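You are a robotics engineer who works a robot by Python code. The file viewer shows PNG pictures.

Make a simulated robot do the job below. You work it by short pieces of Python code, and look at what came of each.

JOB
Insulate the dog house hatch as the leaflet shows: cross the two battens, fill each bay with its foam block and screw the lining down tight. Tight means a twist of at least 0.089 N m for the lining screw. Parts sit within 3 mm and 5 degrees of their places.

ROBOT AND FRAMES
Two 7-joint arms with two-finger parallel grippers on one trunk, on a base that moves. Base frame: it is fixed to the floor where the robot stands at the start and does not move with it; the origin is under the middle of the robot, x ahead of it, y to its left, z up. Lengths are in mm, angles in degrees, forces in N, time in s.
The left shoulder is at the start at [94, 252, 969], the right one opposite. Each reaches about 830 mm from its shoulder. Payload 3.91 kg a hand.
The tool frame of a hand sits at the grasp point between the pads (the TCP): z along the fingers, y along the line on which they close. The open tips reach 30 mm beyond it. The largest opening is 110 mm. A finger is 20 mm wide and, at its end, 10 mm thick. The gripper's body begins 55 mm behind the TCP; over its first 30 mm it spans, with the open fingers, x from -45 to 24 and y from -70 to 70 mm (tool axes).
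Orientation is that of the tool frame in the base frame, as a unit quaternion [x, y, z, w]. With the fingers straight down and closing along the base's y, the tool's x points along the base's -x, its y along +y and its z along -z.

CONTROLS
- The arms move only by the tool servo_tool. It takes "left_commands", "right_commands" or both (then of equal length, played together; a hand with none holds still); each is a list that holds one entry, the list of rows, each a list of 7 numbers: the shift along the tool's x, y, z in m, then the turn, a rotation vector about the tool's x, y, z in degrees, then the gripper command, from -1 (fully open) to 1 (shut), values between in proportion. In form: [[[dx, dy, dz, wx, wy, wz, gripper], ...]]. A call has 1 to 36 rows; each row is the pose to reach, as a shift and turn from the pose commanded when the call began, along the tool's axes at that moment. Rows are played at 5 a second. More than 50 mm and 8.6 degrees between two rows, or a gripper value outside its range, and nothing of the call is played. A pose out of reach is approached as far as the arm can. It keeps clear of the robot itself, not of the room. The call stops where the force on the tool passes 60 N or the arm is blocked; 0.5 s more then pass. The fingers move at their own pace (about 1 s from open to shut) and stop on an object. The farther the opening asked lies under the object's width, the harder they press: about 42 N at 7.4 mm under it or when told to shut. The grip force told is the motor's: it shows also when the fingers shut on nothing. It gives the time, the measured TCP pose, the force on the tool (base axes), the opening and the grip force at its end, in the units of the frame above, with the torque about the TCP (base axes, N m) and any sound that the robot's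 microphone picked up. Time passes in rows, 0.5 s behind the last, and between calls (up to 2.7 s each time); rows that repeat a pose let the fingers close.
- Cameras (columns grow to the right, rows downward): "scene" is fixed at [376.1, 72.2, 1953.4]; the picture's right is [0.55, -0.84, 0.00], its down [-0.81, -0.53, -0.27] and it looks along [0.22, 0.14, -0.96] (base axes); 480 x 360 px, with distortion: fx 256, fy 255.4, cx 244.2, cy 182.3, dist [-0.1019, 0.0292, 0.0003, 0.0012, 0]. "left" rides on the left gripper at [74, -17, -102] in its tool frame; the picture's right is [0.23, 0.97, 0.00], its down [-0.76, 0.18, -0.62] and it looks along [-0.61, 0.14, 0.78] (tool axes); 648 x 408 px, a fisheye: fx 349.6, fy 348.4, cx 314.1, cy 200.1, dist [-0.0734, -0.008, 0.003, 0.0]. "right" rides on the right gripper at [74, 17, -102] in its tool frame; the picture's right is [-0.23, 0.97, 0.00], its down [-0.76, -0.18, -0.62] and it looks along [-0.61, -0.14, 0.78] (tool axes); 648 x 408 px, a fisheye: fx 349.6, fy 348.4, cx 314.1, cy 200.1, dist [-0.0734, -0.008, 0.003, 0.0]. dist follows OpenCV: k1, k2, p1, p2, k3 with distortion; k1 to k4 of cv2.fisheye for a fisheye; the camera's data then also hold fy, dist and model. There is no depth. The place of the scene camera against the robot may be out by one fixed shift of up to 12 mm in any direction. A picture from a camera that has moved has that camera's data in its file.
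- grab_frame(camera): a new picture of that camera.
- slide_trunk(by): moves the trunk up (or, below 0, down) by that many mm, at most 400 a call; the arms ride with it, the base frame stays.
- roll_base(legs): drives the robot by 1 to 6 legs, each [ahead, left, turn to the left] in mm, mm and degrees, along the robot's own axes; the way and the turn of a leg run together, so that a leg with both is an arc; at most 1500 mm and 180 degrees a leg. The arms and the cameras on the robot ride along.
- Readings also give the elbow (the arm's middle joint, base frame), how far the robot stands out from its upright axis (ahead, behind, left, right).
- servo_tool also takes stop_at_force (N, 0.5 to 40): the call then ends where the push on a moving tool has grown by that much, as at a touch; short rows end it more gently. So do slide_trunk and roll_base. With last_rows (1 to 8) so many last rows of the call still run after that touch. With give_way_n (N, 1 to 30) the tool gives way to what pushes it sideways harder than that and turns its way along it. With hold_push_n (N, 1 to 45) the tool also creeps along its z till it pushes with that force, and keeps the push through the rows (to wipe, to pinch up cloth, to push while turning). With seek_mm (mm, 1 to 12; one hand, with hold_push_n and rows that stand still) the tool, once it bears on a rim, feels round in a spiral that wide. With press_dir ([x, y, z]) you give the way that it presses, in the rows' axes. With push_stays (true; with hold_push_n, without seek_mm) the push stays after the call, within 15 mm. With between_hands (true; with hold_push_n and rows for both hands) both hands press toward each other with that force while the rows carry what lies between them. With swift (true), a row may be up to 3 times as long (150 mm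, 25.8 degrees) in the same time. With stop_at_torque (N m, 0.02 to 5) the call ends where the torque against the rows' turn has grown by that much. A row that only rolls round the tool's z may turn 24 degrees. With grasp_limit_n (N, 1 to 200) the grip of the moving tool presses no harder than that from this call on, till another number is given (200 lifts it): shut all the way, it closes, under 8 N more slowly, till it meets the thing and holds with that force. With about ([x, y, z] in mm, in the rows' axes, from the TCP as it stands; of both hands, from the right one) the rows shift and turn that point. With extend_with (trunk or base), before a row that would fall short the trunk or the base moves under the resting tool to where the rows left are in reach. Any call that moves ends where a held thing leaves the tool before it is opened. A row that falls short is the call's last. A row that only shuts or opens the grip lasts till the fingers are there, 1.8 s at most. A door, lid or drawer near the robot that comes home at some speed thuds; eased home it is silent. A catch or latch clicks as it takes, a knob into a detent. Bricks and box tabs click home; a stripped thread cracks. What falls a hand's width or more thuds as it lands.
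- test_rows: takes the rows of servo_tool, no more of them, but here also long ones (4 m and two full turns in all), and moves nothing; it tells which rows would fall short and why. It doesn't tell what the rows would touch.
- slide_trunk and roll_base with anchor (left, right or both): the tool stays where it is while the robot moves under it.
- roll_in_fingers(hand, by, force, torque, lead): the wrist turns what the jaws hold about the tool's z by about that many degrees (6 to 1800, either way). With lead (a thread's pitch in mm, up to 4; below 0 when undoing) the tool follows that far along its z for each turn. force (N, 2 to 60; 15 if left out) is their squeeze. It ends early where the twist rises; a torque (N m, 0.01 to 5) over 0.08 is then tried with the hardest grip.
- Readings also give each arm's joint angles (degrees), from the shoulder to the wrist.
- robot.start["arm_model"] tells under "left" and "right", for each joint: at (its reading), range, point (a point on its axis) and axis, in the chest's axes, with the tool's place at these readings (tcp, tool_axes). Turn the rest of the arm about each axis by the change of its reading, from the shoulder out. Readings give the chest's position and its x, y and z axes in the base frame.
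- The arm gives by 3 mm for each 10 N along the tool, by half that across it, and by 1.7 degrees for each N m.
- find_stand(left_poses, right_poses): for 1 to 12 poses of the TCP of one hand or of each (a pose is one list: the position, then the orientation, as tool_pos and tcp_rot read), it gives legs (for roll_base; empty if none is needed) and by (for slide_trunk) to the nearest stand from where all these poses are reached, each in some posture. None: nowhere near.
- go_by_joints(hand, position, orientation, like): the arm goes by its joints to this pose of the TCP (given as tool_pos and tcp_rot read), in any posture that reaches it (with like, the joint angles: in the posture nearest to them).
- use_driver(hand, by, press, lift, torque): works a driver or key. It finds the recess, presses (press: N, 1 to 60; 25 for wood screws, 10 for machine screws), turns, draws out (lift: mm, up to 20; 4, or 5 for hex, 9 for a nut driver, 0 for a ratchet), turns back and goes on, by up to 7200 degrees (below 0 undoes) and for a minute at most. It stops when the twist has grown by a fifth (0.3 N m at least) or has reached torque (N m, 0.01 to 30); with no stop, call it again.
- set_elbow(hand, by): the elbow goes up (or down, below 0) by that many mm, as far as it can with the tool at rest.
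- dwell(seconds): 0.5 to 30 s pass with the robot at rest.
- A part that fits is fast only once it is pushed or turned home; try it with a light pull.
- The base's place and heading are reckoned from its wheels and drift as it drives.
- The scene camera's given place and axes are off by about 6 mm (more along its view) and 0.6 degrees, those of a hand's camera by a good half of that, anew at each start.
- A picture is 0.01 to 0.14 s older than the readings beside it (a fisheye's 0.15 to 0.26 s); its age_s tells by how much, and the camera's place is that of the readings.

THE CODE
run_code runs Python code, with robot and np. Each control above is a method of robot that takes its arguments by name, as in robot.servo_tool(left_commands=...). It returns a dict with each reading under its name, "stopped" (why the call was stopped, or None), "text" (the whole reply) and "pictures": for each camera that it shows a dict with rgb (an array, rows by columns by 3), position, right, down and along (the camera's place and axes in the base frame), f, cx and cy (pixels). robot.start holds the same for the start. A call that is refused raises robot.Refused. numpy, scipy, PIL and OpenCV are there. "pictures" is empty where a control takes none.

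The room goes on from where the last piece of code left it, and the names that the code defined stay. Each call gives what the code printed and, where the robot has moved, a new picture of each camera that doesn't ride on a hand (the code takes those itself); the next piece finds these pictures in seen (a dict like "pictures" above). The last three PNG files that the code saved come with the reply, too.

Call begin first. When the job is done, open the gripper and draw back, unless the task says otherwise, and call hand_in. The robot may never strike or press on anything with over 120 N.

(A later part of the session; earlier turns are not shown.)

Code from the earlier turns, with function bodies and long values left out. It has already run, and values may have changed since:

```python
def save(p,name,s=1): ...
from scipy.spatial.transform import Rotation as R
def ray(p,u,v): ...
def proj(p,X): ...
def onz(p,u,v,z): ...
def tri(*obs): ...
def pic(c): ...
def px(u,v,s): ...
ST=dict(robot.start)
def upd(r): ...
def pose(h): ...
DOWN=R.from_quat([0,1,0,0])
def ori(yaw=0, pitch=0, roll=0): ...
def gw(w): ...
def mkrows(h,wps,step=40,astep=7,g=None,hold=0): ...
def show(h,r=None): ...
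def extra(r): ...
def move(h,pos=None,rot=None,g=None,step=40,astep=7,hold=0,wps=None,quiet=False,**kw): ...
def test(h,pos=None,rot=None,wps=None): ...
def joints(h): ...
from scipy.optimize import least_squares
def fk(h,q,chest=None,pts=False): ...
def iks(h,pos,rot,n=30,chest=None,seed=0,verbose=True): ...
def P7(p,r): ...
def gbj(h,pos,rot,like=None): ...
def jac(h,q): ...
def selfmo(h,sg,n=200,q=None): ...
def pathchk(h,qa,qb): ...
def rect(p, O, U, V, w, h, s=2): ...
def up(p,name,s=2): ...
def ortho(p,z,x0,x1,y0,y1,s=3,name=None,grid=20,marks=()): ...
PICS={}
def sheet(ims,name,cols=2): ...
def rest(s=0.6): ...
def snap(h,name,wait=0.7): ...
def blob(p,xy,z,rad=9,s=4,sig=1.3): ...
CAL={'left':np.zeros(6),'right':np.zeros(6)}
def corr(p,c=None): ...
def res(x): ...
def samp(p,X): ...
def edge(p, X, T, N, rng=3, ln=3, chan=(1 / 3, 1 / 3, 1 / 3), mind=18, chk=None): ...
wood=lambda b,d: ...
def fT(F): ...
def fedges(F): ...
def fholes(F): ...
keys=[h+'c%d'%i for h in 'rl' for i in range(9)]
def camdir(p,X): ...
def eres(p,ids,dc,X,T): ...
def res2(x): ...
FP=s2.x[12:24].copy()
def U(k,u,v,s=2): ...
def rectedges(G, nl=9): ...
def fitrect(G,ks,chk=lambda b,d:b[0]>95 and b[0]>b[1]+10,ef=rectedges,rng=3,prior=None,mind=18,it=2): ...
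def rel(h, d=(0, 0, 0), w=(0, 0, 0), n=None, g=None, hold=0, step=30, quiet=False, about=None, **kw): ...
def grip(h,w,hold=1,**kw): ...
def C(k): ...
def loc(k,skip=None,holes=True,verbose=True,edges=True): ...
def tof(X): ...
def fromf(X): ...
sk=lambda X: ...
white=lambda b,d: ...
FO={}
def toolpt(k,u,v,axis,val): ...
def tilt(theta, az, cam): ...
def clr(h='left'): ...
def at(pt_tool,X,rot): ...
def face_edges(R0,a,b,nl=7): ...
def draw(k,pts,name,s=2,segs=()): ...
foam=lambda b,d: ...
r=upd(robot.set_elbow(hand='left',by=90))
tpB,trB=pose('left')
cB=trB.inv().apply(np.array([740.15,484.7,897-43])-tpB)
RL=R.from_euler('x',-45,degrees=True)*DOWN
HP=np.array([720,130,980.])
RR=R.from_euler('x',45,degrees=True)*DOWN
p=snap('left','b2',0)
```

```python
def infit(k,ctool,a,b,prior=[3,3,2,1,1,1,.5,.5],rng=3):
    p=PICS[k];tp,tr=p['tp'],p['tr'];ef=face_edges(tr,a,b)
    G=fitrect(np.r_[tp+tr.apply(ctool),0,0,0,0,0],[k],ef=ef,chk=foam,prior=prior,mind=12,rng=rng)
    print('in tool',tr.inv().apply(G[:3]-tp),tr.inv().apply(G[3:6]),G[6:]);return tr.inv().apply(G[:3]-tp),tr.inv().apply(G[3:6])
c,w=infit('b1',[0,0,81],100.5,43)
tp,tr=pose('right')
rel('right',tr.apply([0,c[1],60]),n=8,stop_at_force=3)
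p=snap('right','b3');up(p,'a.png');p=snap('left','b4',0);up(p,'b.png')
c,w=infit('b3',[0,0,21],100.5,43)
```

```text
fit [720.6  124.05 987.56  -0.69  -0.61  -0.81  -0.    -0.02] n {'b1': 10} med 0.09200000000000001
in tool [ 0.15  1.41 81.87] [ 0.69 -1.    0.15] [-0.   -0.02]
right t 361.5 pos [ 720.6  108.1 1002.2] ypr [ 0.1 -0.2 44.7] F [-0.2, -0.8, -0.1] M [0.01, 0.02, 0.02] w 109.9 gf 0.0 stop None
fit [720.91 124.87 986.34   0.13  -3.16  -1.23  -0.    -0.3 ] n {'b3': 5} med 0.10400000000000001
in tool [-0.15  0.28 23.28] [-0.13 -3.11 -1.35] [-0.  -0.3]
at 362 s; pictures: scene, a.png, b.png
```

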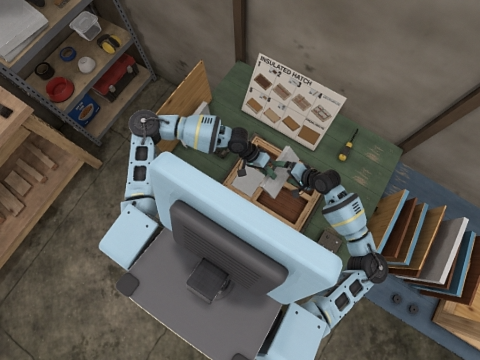

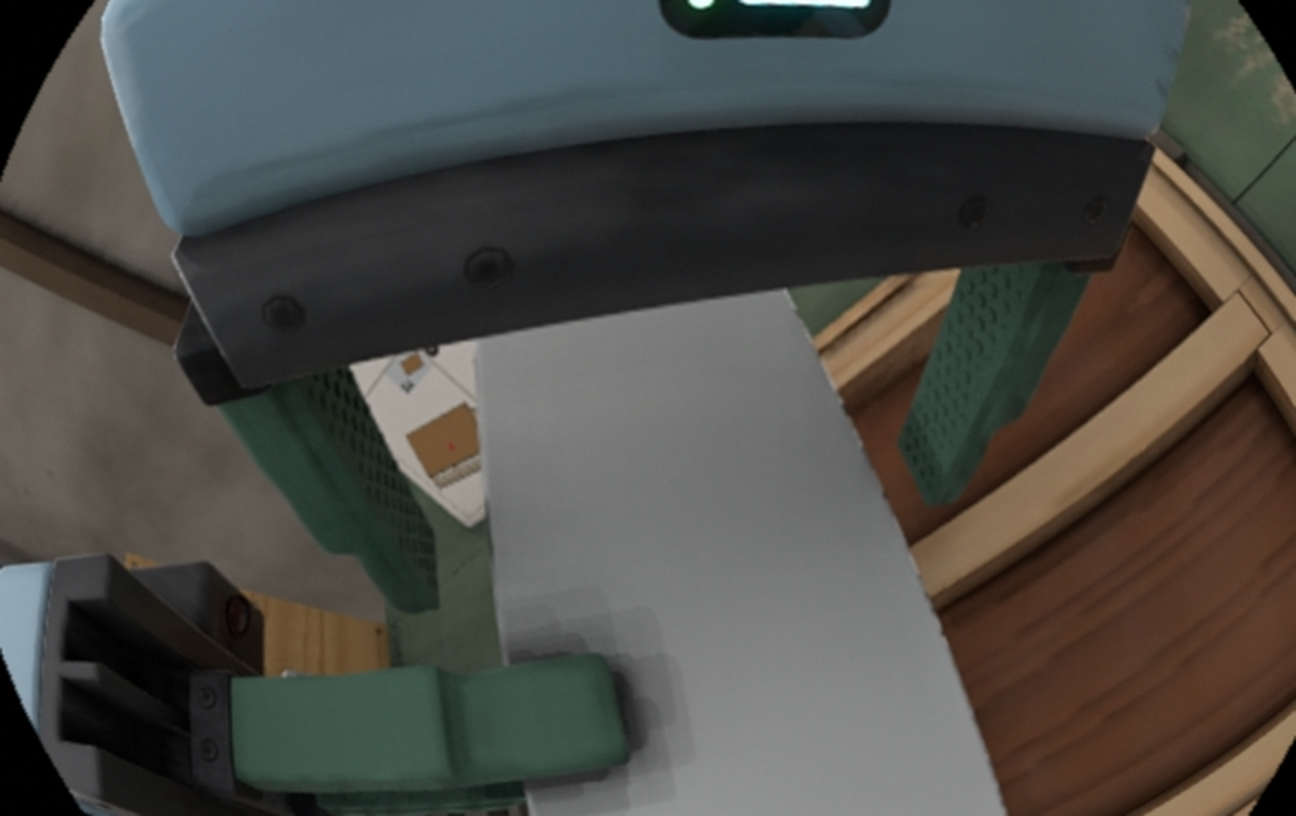

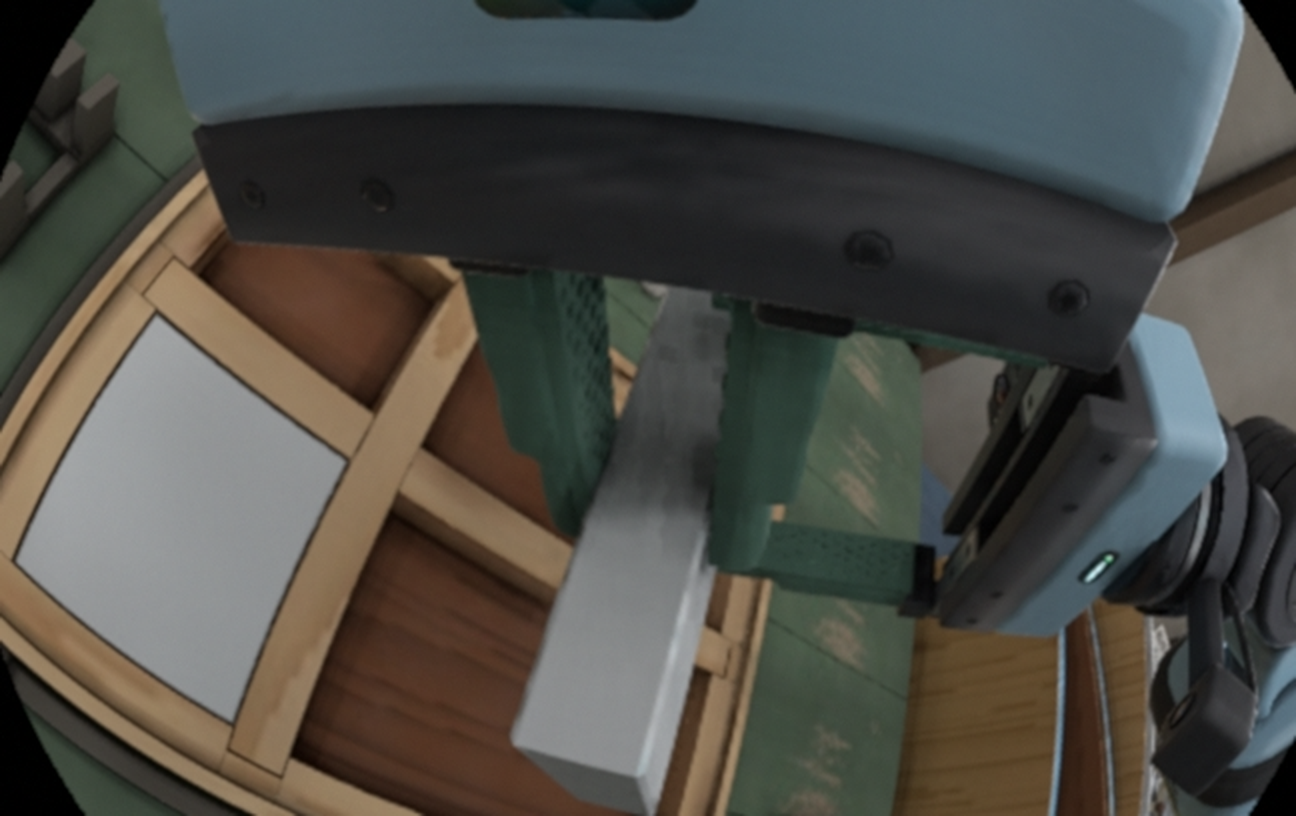

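```python
tp,tr=pose('right')
rel('right',tr.apply([0,0,3]),n=2)
grip('right',0,hold=3,grasp_limit_n=15)
show('left')
print('left sees block centre in right tool',pose('right')[1].inv().apply(pose('left')[0]+pose('left')[1].apply(cB)-pose('right')[0]))
assert 80<ST['right_width']<90
grip('left',42,hold=2)
tp,tr=pose('left');rel('left',tr.apply([0,0,-70]),n=5);clr()
p=snap('right','b3');up(p,'a.png');p=snap('left','b4',0);up(p,'b.png');show('right')
```

```text
right t 362.8 pos [ 720.4  111.2 1000.6] ypr [ 0.  -0.1 44.7] F [1.0, 0.2, -0.6] M [0.0, 0.0, 0.0] w 109.9 gf 0.0 stop None
right t 365.4 pos [ 720.4  110.8 1000.3] ypr [ 0.1 -0.3 44.7] F [0.1, -0.2, -0.3] M [0.0, -0.02, -0.02] w 85.6 gf 12.5 stop None
   > left_mean force: [0.01, 0.14, -0.03]
   > right_mean force: [0.04, -0.16, 0.07]
left t 365.4 pos [ 679.6  168.9 1015.5] ypr [ -0.2   0.1 -44.6] F [0.4, -0.4, 1.4] M [0.02, 0.01, 0.03] w 22.2 gf 12.2 stop None
left sees block centre in right tool [ 0.84 -1.67 31.09]
left t 366.4 pos [ 679.6  168.9 1015.4] ypr [ -0.2   0.1 -44.6] F [-0.1, -0.9, 0.0] M [0.0, -0.02, 0.02] w 42.3 gf 0.0 stop None
   > left_mean force: [-0.13, -0.02, -0.02]
   > right_mean force: [-0.06, 0.25, -0.04]
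left t 367.8 pos [ 679.1  219.7 1067.6] ypr [ -0.2   0.1 -44.7] F [-0.5, 0.7, -0.6] M [0.02, -0.04, -0.01] w 42.3 gf 0.0 stop None
   clearance to lining (upper,fore,hand) [145, 145, 310] elbow [ 498.  604. 1225.] q [109.7, 50.6, -95.6, 110.5, 118.3, -49.1, 48.0]
right t 368.5 pos [ 720.4  110.8 1000.3] ypr [ 0.1 -0.3 44.7] F [-0.6, -0.6, 0.7] M [0.02, -0.02, -0.01] w 85.6 gf 12.9 stop None
at 368 s; pictures: scene, a.png, b.png
```

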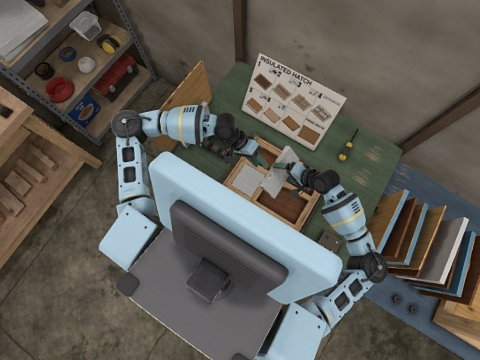

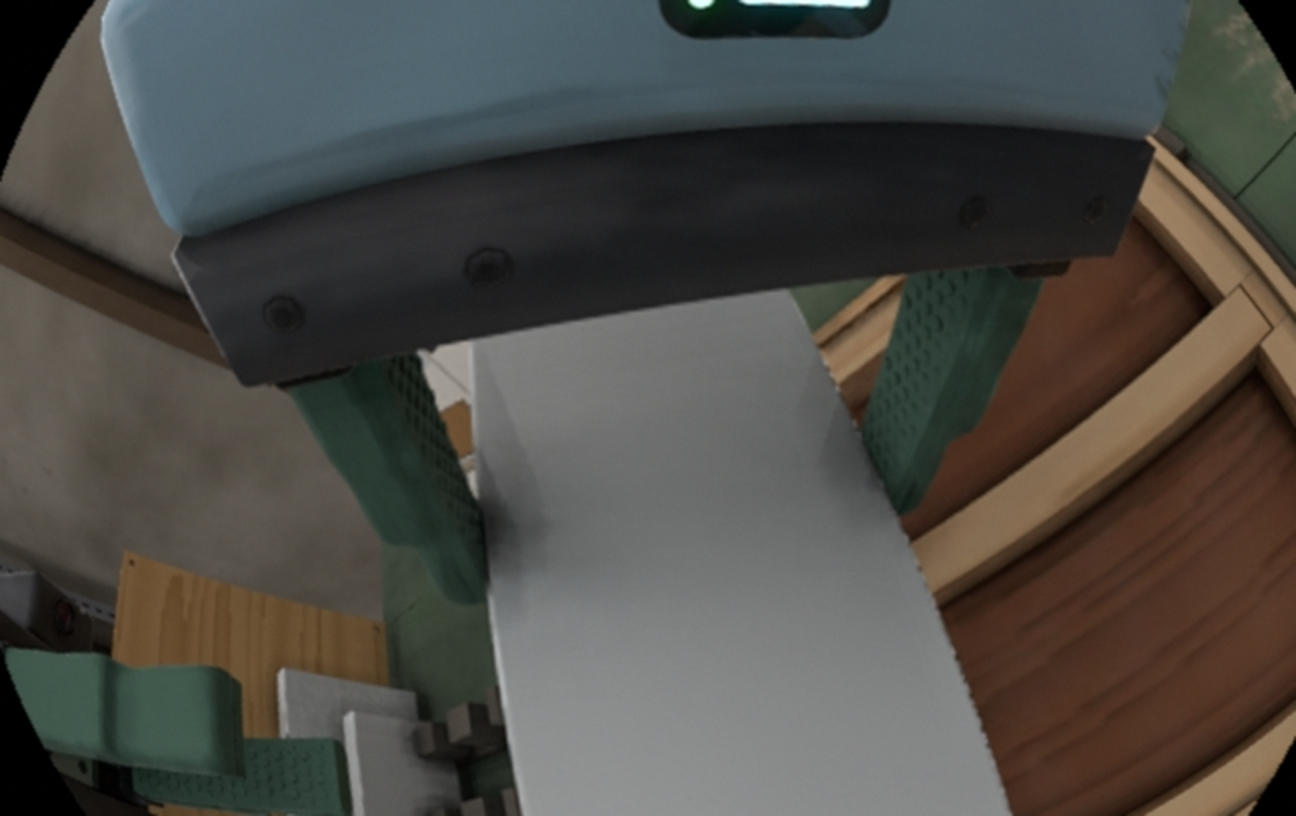

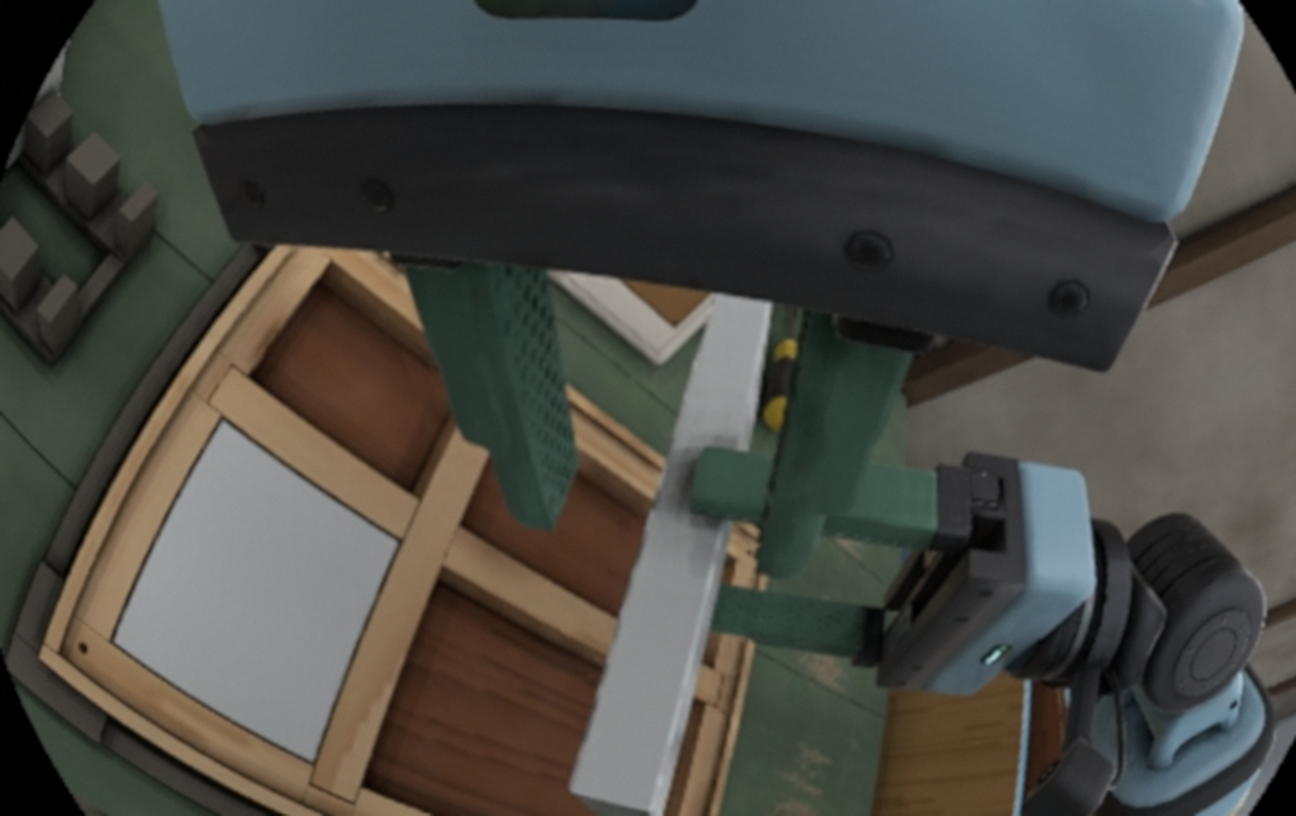

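```python
move('left',[720,300,1100],ori(0,0),g=gw(110),quiet=True);clr()
move('right',[740,70,980],ori(0,0),step=25,astep=5,quiet=True)
tg=fromf([76,-68.5,0])
move('right',[tg[0],tg[1],930],ori(90.22,0),step=25,astep=5,quiet=True)
move('right',[tg[0]-.0,tg[1]+.5,877],ori(90.22,0),step=12);joints('right')
move('left',[780,215,1010],ori(-90,0),quiet=True);clr()
p=snap('left','b5');up(p,'a.png');p=snap('right','b6',0);up(p,'b.png');show('right')
```

```text
clearance to lining (upper,fore,hand) [242, 242, 344] elbow [ 530.  543. 1313.] q [128.6, 37.2, -107.5, 97.9, 106.7, -83.5, 57.3]
right t 378.0 pos [792.7  63.2 877.4] ypr [90.3 -0.2  0. ] F [0.2, 0.8, 0.1] M [-0.04, 0.0, 0.01] w 85.6 gf 12.6 stop None
   > right joints allow a turn about the tool's z of: [210.0, -130.0]
right [94.1, 8.1, -94.9, 59.8, 81.9, -77.9, -37.1] elbow [590.9, -154.6, 1137.2] chest [246.3, 111.1, 1220.3] trunk [-470.0, 45.0] base [228.1, 115.3, -0.1]
   clearance to lining (upper,fore,hand) [247, 247, 428] elbow [ 587.  451. 1247.] q [114.6, 19.9, -104.2, 77.7, 99.4, -80.5, -34.2]
right t 381.7 pos [793.9  63.4 876.9] ypr [90.3 -0.2  0. ] F [-0.5, -0.1, 0.3] M [0.0, -0.02, -0.01] w 85.6 gf 12.0 stop None
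at 382 s; pictures: scene, a.png, b.png
```

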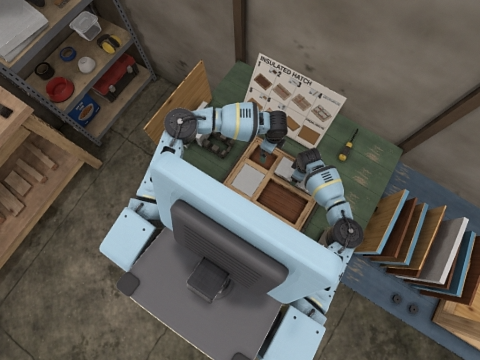

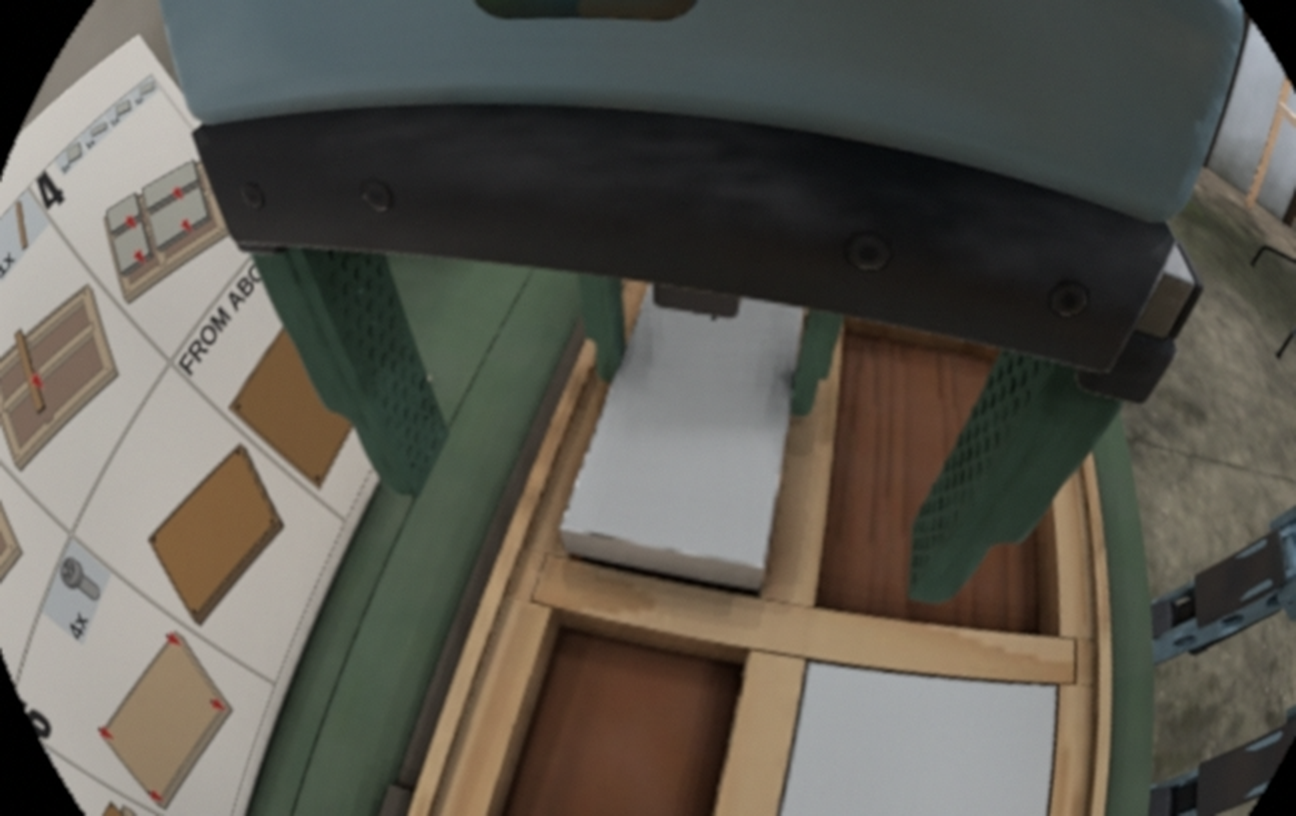

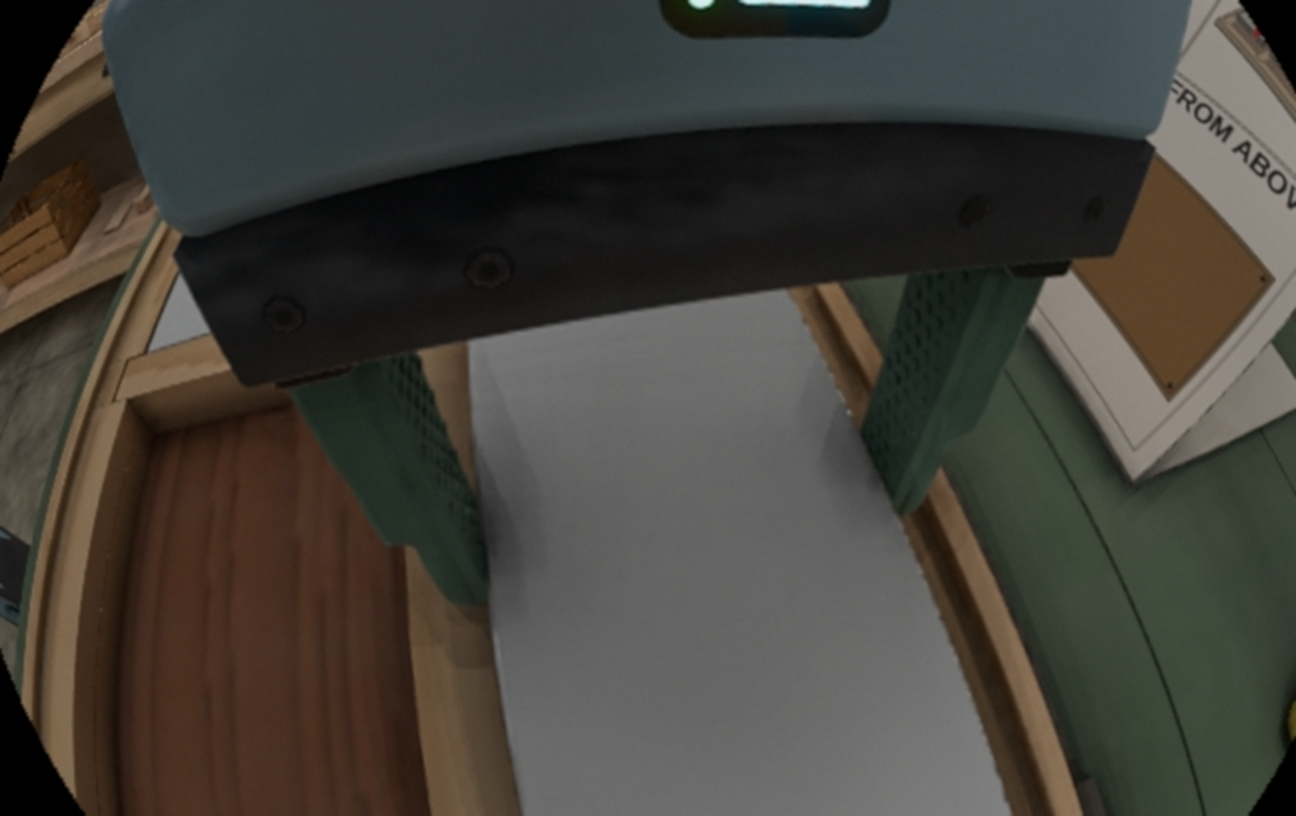

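```python
move('left',[740,215,970],ori(0,0),quiet=True);clr()
p=snap('left','b7');up(p,'a.png')
for k in keys: loc(k,verbose=False)
def rim_ef(G):
    # G: z, outer a, outer b, inner a, inner b (frame axes)
    E=[]
    for sg in(1,-1):
        for y in np.linspace(-175,175,11): E.append(([sg*G[1],y,G[0]],[0,1,0],[sg,0,0],5));E.append(([sg*G[3],y,G[0]],[0,1,0],[-sg,0,0],5))
        for x in np.linspace(-125,125,9): E.append(([x,sg*G[2],G[0]],[1,0,0],[0,sg,0],5));E.append(([x,sg*G[4],G[0]],[1,0,0],[0,-sg,0],5))
    o,r=fT(FP);X=np.array([e[0] for e in E],float);T=np.array([e[1] for e in E],float);N=np.array([e[2] for e in E],float)
    return o+r.apply(X),r.apply(T),r.apply(N),[e[3] for e in E]
RIM=fitrect([4,150,200,142,192],keys,ef=rim_ef,rng=2,chk=lambda b,d:b[0]>80 and b[0]>b[1]+10,it=3)
ortho(C('lc2'),830+RIM[0],550,640,260,350,12,'b.png',5)
```

```text
clearance to lining (upper,fore,hand) [235, 235, 427] elbow [ 582.  466. 1248.] q [115.5, 22.5, -110.9, 88.5, 98.1, -72.6, 63.3]
fit [  4.79 150.05 200.05 141.95 191.89] n {'rc0': 52, 'rc1': 44, 'rc2': 51, 'rc3': 30, 'rc4': 18, 'rc5': 45, 'rc6': 42, 'rc7': 41, 'rc8': 41, 'lc0': 52, 'lc1': 43, 'lc2': 46, 'lc3': 32, 'lc4': 22, 'lc5': 48, 'lc6': 46, 'lc7': 41, 'lc8': 44} med 0.128
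at 385 s; pictures: scene, a.png, b.png
```

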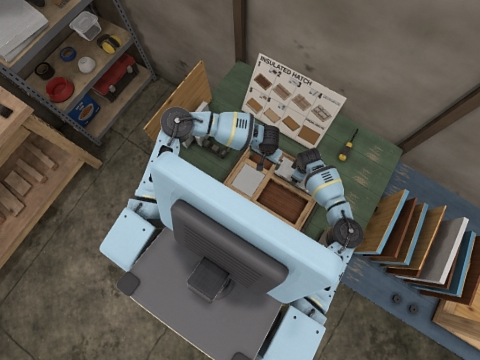

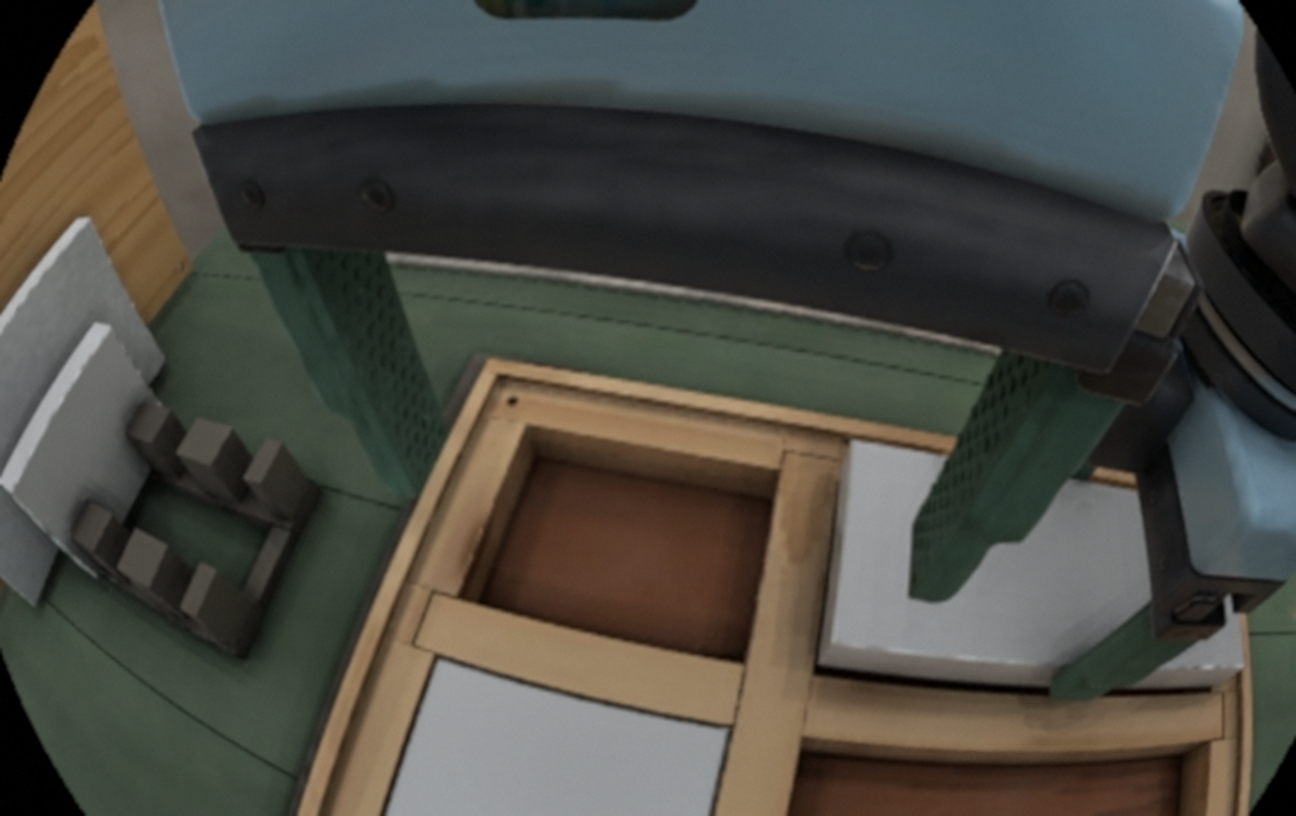

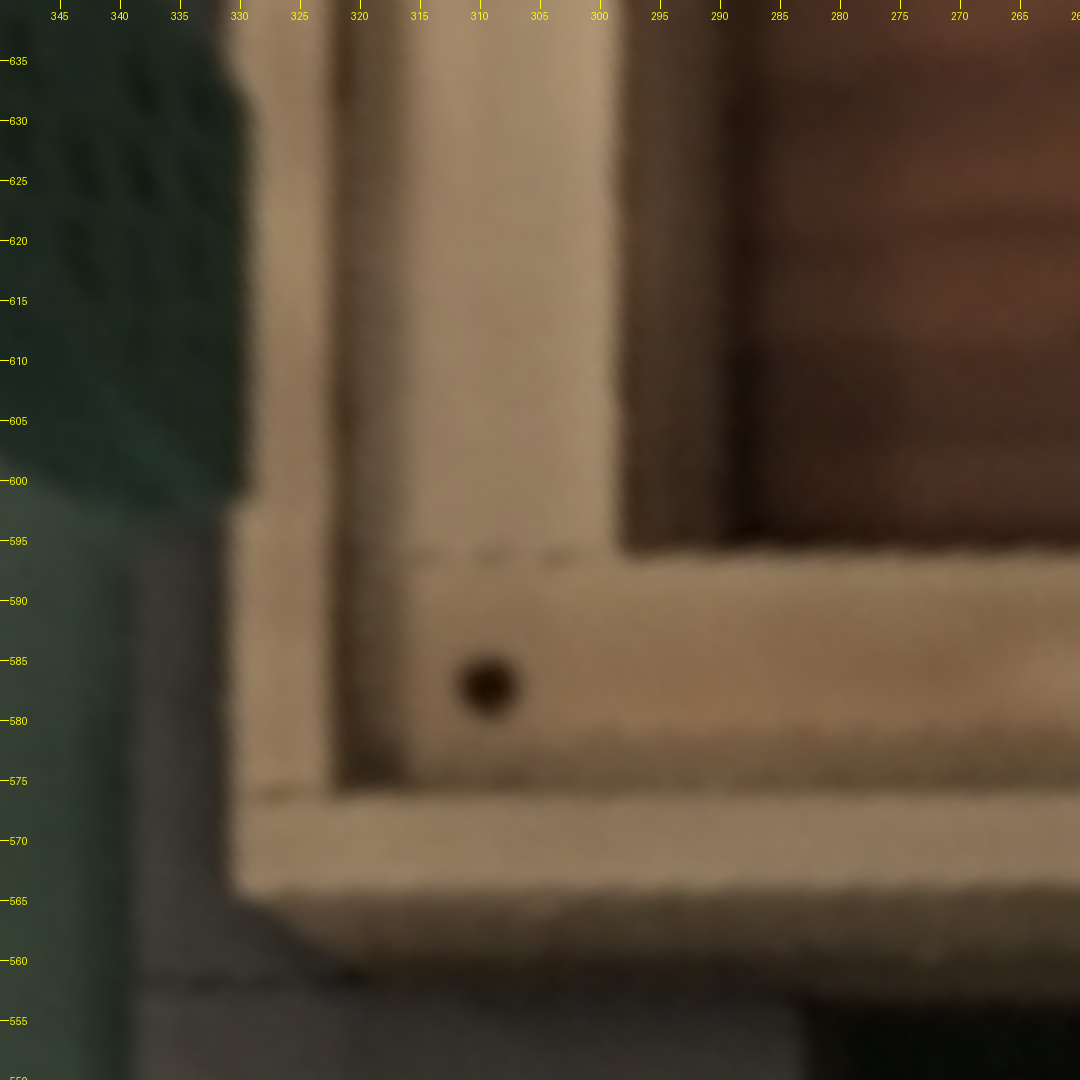

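```python
STAGE=dict(filled=[lambda f:f[0]<8 and f[1]>50],lining=False)
def alledges():
    X,T,N,L=fedges(FP);X2,T2,N2,L2=rim_ef(RIM)
    keep=[]
    for i,x in enumerate(X):
        f=tof(x)
        if STAGE['lining'] or (abs(f[0]-20)<20 and abs(f[1])>150) or (abs(f[0])>100 and abs(f[1]-45)<20) or any(t(f) for t in STAGE['filled']): continue
        keep.append(i)
    k2=[i for i in range(len(X2)) if not(STAGE['lining'] and i%2)]
    return np.r_[X[keep],X2[k2]],np.r_[T[keep],T2[k2]],np.r_[N[keep],N2[k2]],[L[i] for i in keep]+[L2[i] for i in k2]
def loc(k,skip=None,holes=True,verbose=True,sp=.7,sr=.1,rngs=(2.5,1.5),init=None):
    P=PICS[k];P['fix']=np.zeros(6) if init is None else init
    X,T,N,Ln=alledges()
    for rg in rngs:
        p=C(k)
        o=[(i,edge(p,X[i],T[i],N[i],rg,Ln[i],chk=lambda b,d:b[0]>70 and b[0]>b[1]+8)) for i in range(len(X)) if not(skip and skip(X[i]))]
        o=[(i,e) for i,e in o if e is not None]
        ids=np.array([i for i,e in o],int);dc=camdir(p,np.array([e for i,e in o]).reshape(-1,3))
        H=fholes(FP);ho=[]
        if holes and not STAGE['lining']:
            for j in range(4):
                uv=proj(p,H[j])
                if not(8<uv[0]<640 and 8<uv[1]<400): continue
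                Xh,sc,col=blob(p,H[j],H[j][2],rad=3)
                if sc>6 and col[0]>80 and col[0]>col[1]+10: ho.append((j,proj(p,Xh)))
        def f(c):
            q=corr(P,CAL[P['hand']]+c)
            return np.concatenate([eres(q,ids,dc,X,T)/.25]+[(proj(q,H[j])-uv)/.25 for j,uv in ho]+[c[:3]/sp,c[3:]/sr])
        s=least_squares(f,P['fix'],loss='soft_l1');P['fix']=s.x
    if verbose: print(k,'fix',s.x,'n',len(ids),len(ho),'med',round(np.median(np.abs(s.fun))*.25,2))
for k in('b5','b6','b7'): loc(k,skip=lambda X:tof(X)[0]>20 and tof(X)[1]<45)
def flatfit(ks,c,a,b,prior=[3,3,2,1,1,1,.3,.3]):
    Rf=R.from_euler('z',FP[3],degrees=True);ef=face_edges(Rf,a,b)
    G=fitrect(np.r_[c,0,0,0,0,0],ks,ef=ef,chk=foam,prior=prior,mind=12)
    print('centre',tof(G[:3]),'tilt x,y, yaw',G[3:6],G[6:]);return G,ef
G,ef=flatfit(['b5','b6','b7'],fromf([76.5,-68,27.5]),43,100.5)
draw('b7',ef(G)[0],'a.png')
```

```text
b5 fix [-0.43 -0.2   0.11  0.05  0.01 -0.02] n 24 0 med 0.05
b6 fix [-0.07  0.25 -0.29  0.09 -0.01  0.06] n 19 0 med 0.1
b7 fix [ 0.16 -0.37 -0.34  0.1  -0.02 -0.04] n 33 1 med 0.07
fit [793.64  62.71 857.69   0.62   0.11  -0.08  -0.25   0.24] n {'b5': 15, 'b6': 5, 'b7': 15} med 0.15600000000000003
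centre [ 76.98 -68.68  27.63] tilt x,y, yaw [ 0.62  0.11 -0.08] [-0.25  0.24]
at 385 s; pictures: a.png
```

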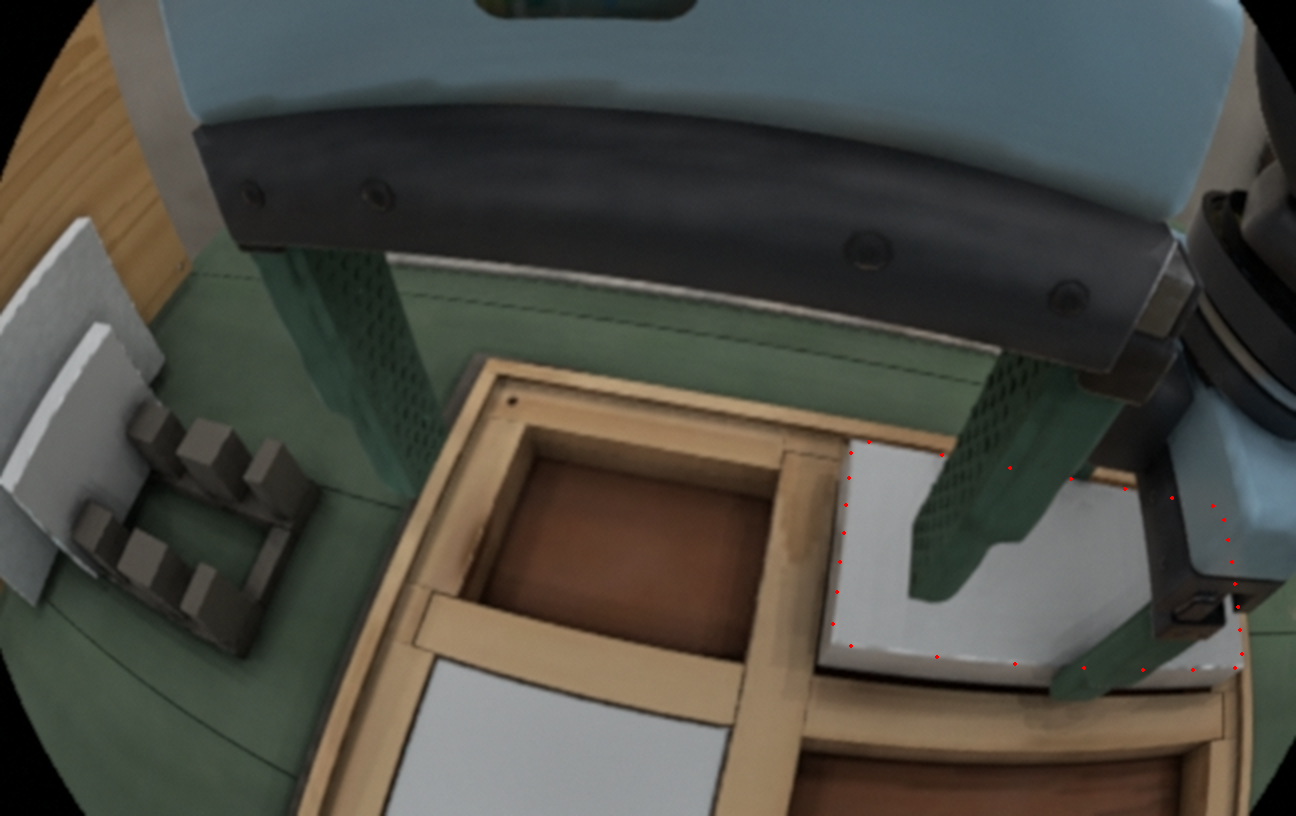

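```python
rel('right',(-0.9,0.1,0),hold=1)
rel('right',(0,0,-15.5),n=16,stop_at_force=2.5)
p=snap('left','b7');up(p,'a.png');show('right');print(ST['right_mean force'])
```

```text
right t 385.9 pos [792.3  62.4 877.8] ypr [90.3 -0.1 -0.1] F [0.3, -0.1, 0.2] M [0.01, -0.01, 0.0] w 85.6 gf 13.0 stop None
right t 389.5 pos [792.3  63.1 862. ] ypr [90.3 -0.2  0. ] F [0.1, -0.2, 0.0] M [0.01, 0.01, 0.03] w 85.6 gf 12.6 stop None
right t 390.2 pos [792.3  63.2 862.1] ypr [90.3 -0.2  0. ] F [0.0, -0.4, -0.6] M [-0.01, 0.02, 0.02] w 85.6 gf 12.4 stop None
[0.23, -0.03, 0.41]
at 390 s; pictures: scene, a.png
```

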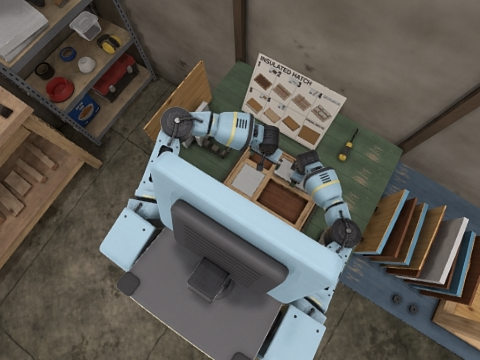

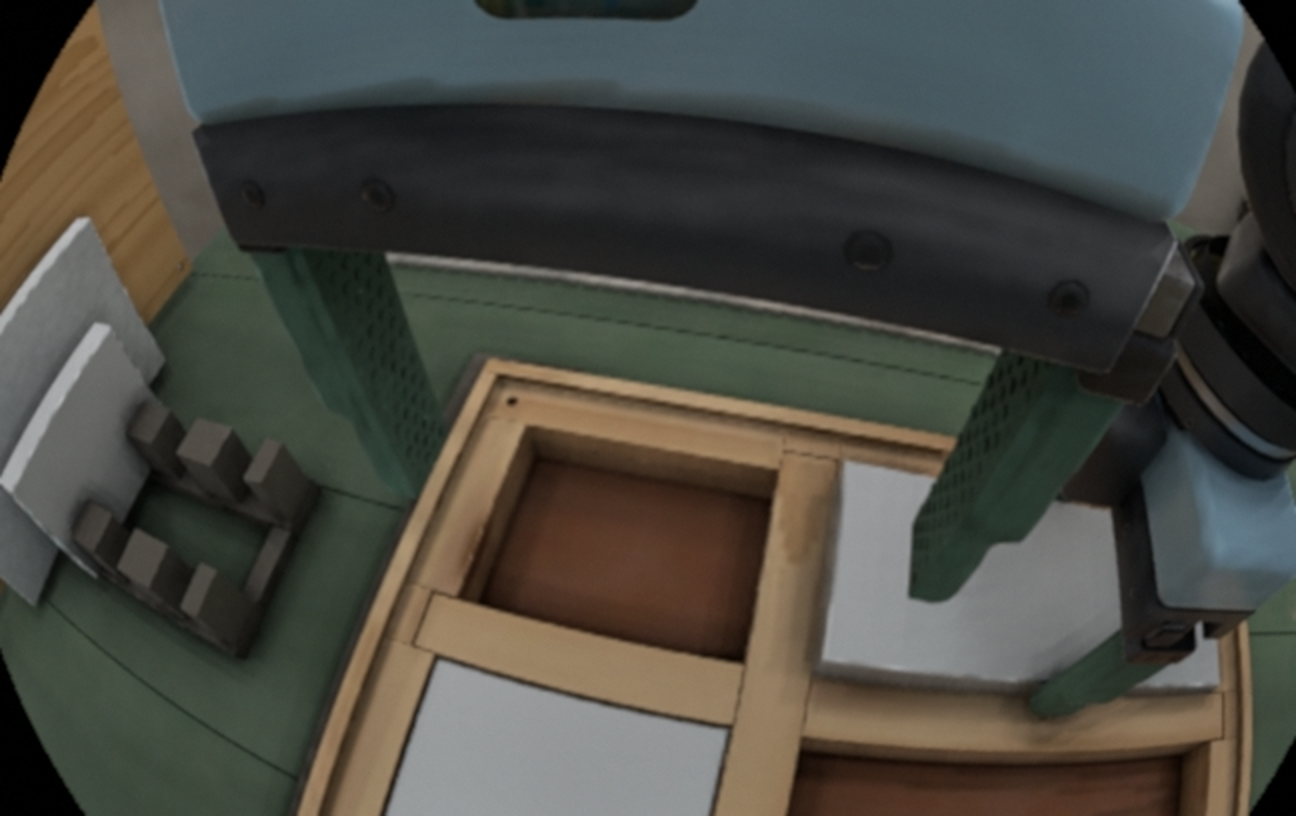

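```python
grip('right',96,hold=2)
rel('right',(0,0,70),n=4)
p=snap('left','b7');up(p,'a.png')
move('right',[700,-80,1100],ori(0,0),g=gw(110),quiet=True)
move('left',[720,380,1100],ori(0,0),quiet=True);clr()
r=upd(robot.set_elbow(hand='left',by=25));clr()
```

```text
right t 391.1 pos [792.3  63.2 862.1] ypr [90.3 -0.2  0. ] F [0.6, -0.1, -0.4] M [0.01, 0.01, 0.01] w 96.9 gf 0.0 stop None
   > left_mean force: [0.06, 0.04, 0.04]
   > right_mean force: [0.22, -0.22, 0.49]
right t 392.3 pos [792.7  62.3 931.8] ypr [90.3 -0.1 -0.1] F [0.4, -0.1, 0.7] M [-0.03, 0.0, 0.01] w 96.9 gf 0.0 stop None
   clearance to lining (upper,fore,hand) [218, 217, 264] elbow [ 494.  592. 1299.] q [130.8, 48.0, -108.8, 99.6, 104.9, -86.2, 48.7]
   clearance to lining (upper,fore,hand) [248, 246, 262] elbow [ 490.  585. 1328.] q [137.4, 45.7, -119.0, 99.4, 109.4, -80.6, 47.0]
at 399 s; pictures: scene, a.png
```

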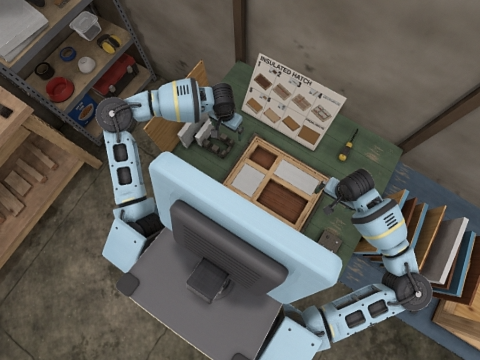

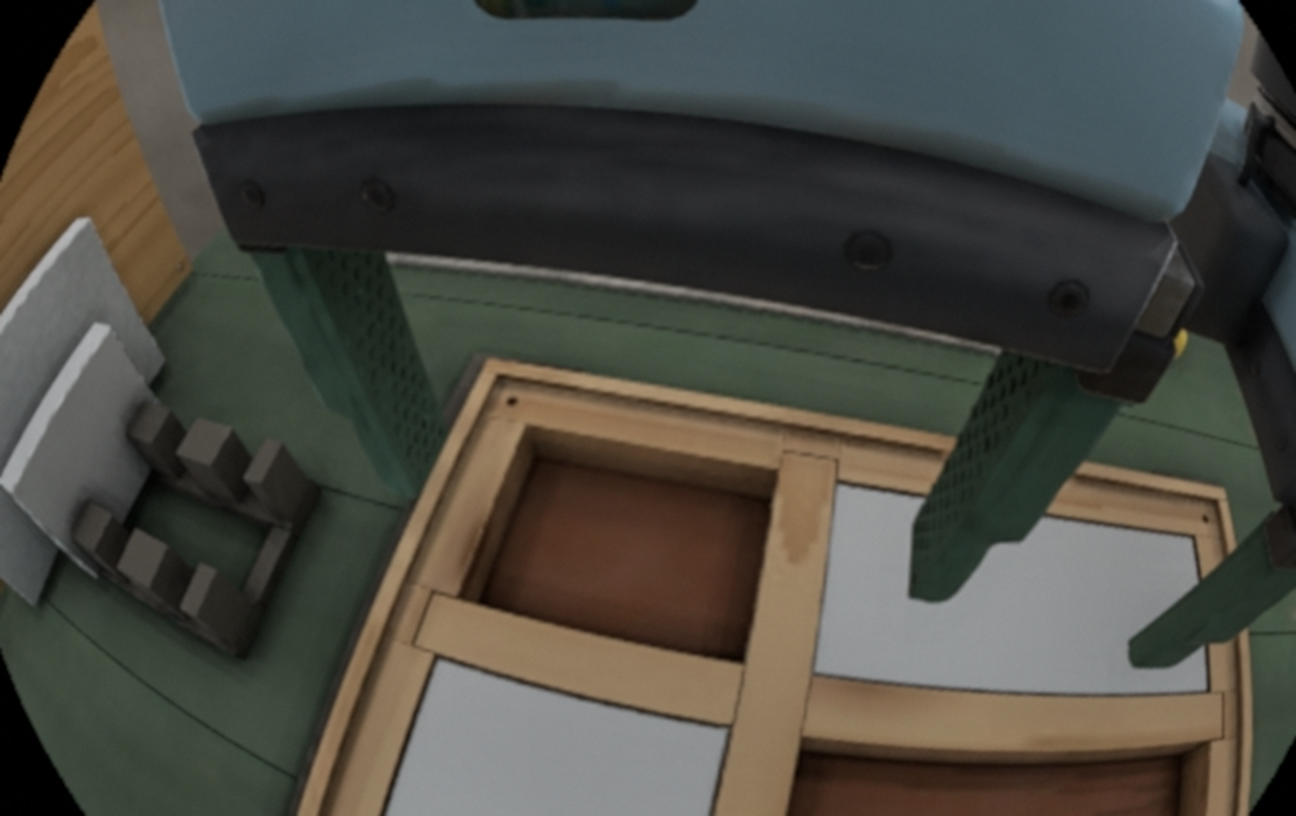

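```python
STAGE['filled'].append(lambda f:f[0]>30 and f[1]<35)
move('left',[703,539.6,1060],ori(0.2,0),g=gw(38),step=25);clr()
move('left',[703,539.6,990],ori(0.2,0),step=15);c=clr()
assert min(c)>90
move('left',[703,539.6,950],ori(0.2,0),step=15,stop_at_force=4);c=clr()
p=snap('left','c0');up(p,'a.png');show('left')
G=fitrect(FO['C'],['c0'],chk=foam,rng=2.5,mind=15,prior=[20,20,.01,20,.01,.01])
```

```text
left t 400.7 pos [ 705.3  540.8 1060. ] ypr [-0.1 -0.2 -0.2] F [-0.3, -0.2, 0.1] M [-0.01, -0.02, -0.01] w 83.1 gf 0.5 stop None
   > left joints allow a turn about the tool's z of: [200.0, -140.0]
   clearance to lining (upper,fore,hand) [228, 178, 103] elbow [ 418.  653. 1281.] q [133.3, 64.4, -120.6, 95.0, 101.1, -83.2, 26.7]
left t 402.2 pos [702.5 538.3 990. ] ypr [0.3 0.3 0.1] F [0.0, -0.1, 0.2] M [0.03, -0.01, 0.0] w 59.3 gf 0.1 stop None
   > left joints allow a turn about the tool's z of: [200.0, -140.0]
   clearance to lining (upper,fore,hand) [205, 131, 105] elbow [ 425.  653. 1258.] q [125.1, 64.4, -121.6, 95.9, 96.3, -74.6, 28.8]
left t 404.4 pos [702.1 541.4 949.2] ypr [ 0.3 -0.2 -0.1] F [-0.3, -1.1, -0.6] M [-0.02, -0.01, 0.0] w 38.2 gf 0.1 stop None
   > left joints allow a turn about the tool's z of: [200.0, -140.0]
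   clearance to lining (upper,fore,hand) [191, 105, 102] elbow [ 434.  650. 1248.] q [122.0, 63.0, -124.4, 94.0, 96.1, -69.1, 28.1]
left t 405.1 pos [702.2 541.2 949.4] ypr [ 0.3 -0.2 -0.1] F [0.4, -0.6, 0.0] M [-0.03, 0.01, 0.02] w 38.2 gf 0.0 stop None
fit [741.71 539.97 896.87   0.24  56.14  11.53] n {'c0': 21} med 0.296
at 405 s; pictures: scene, a.png
```

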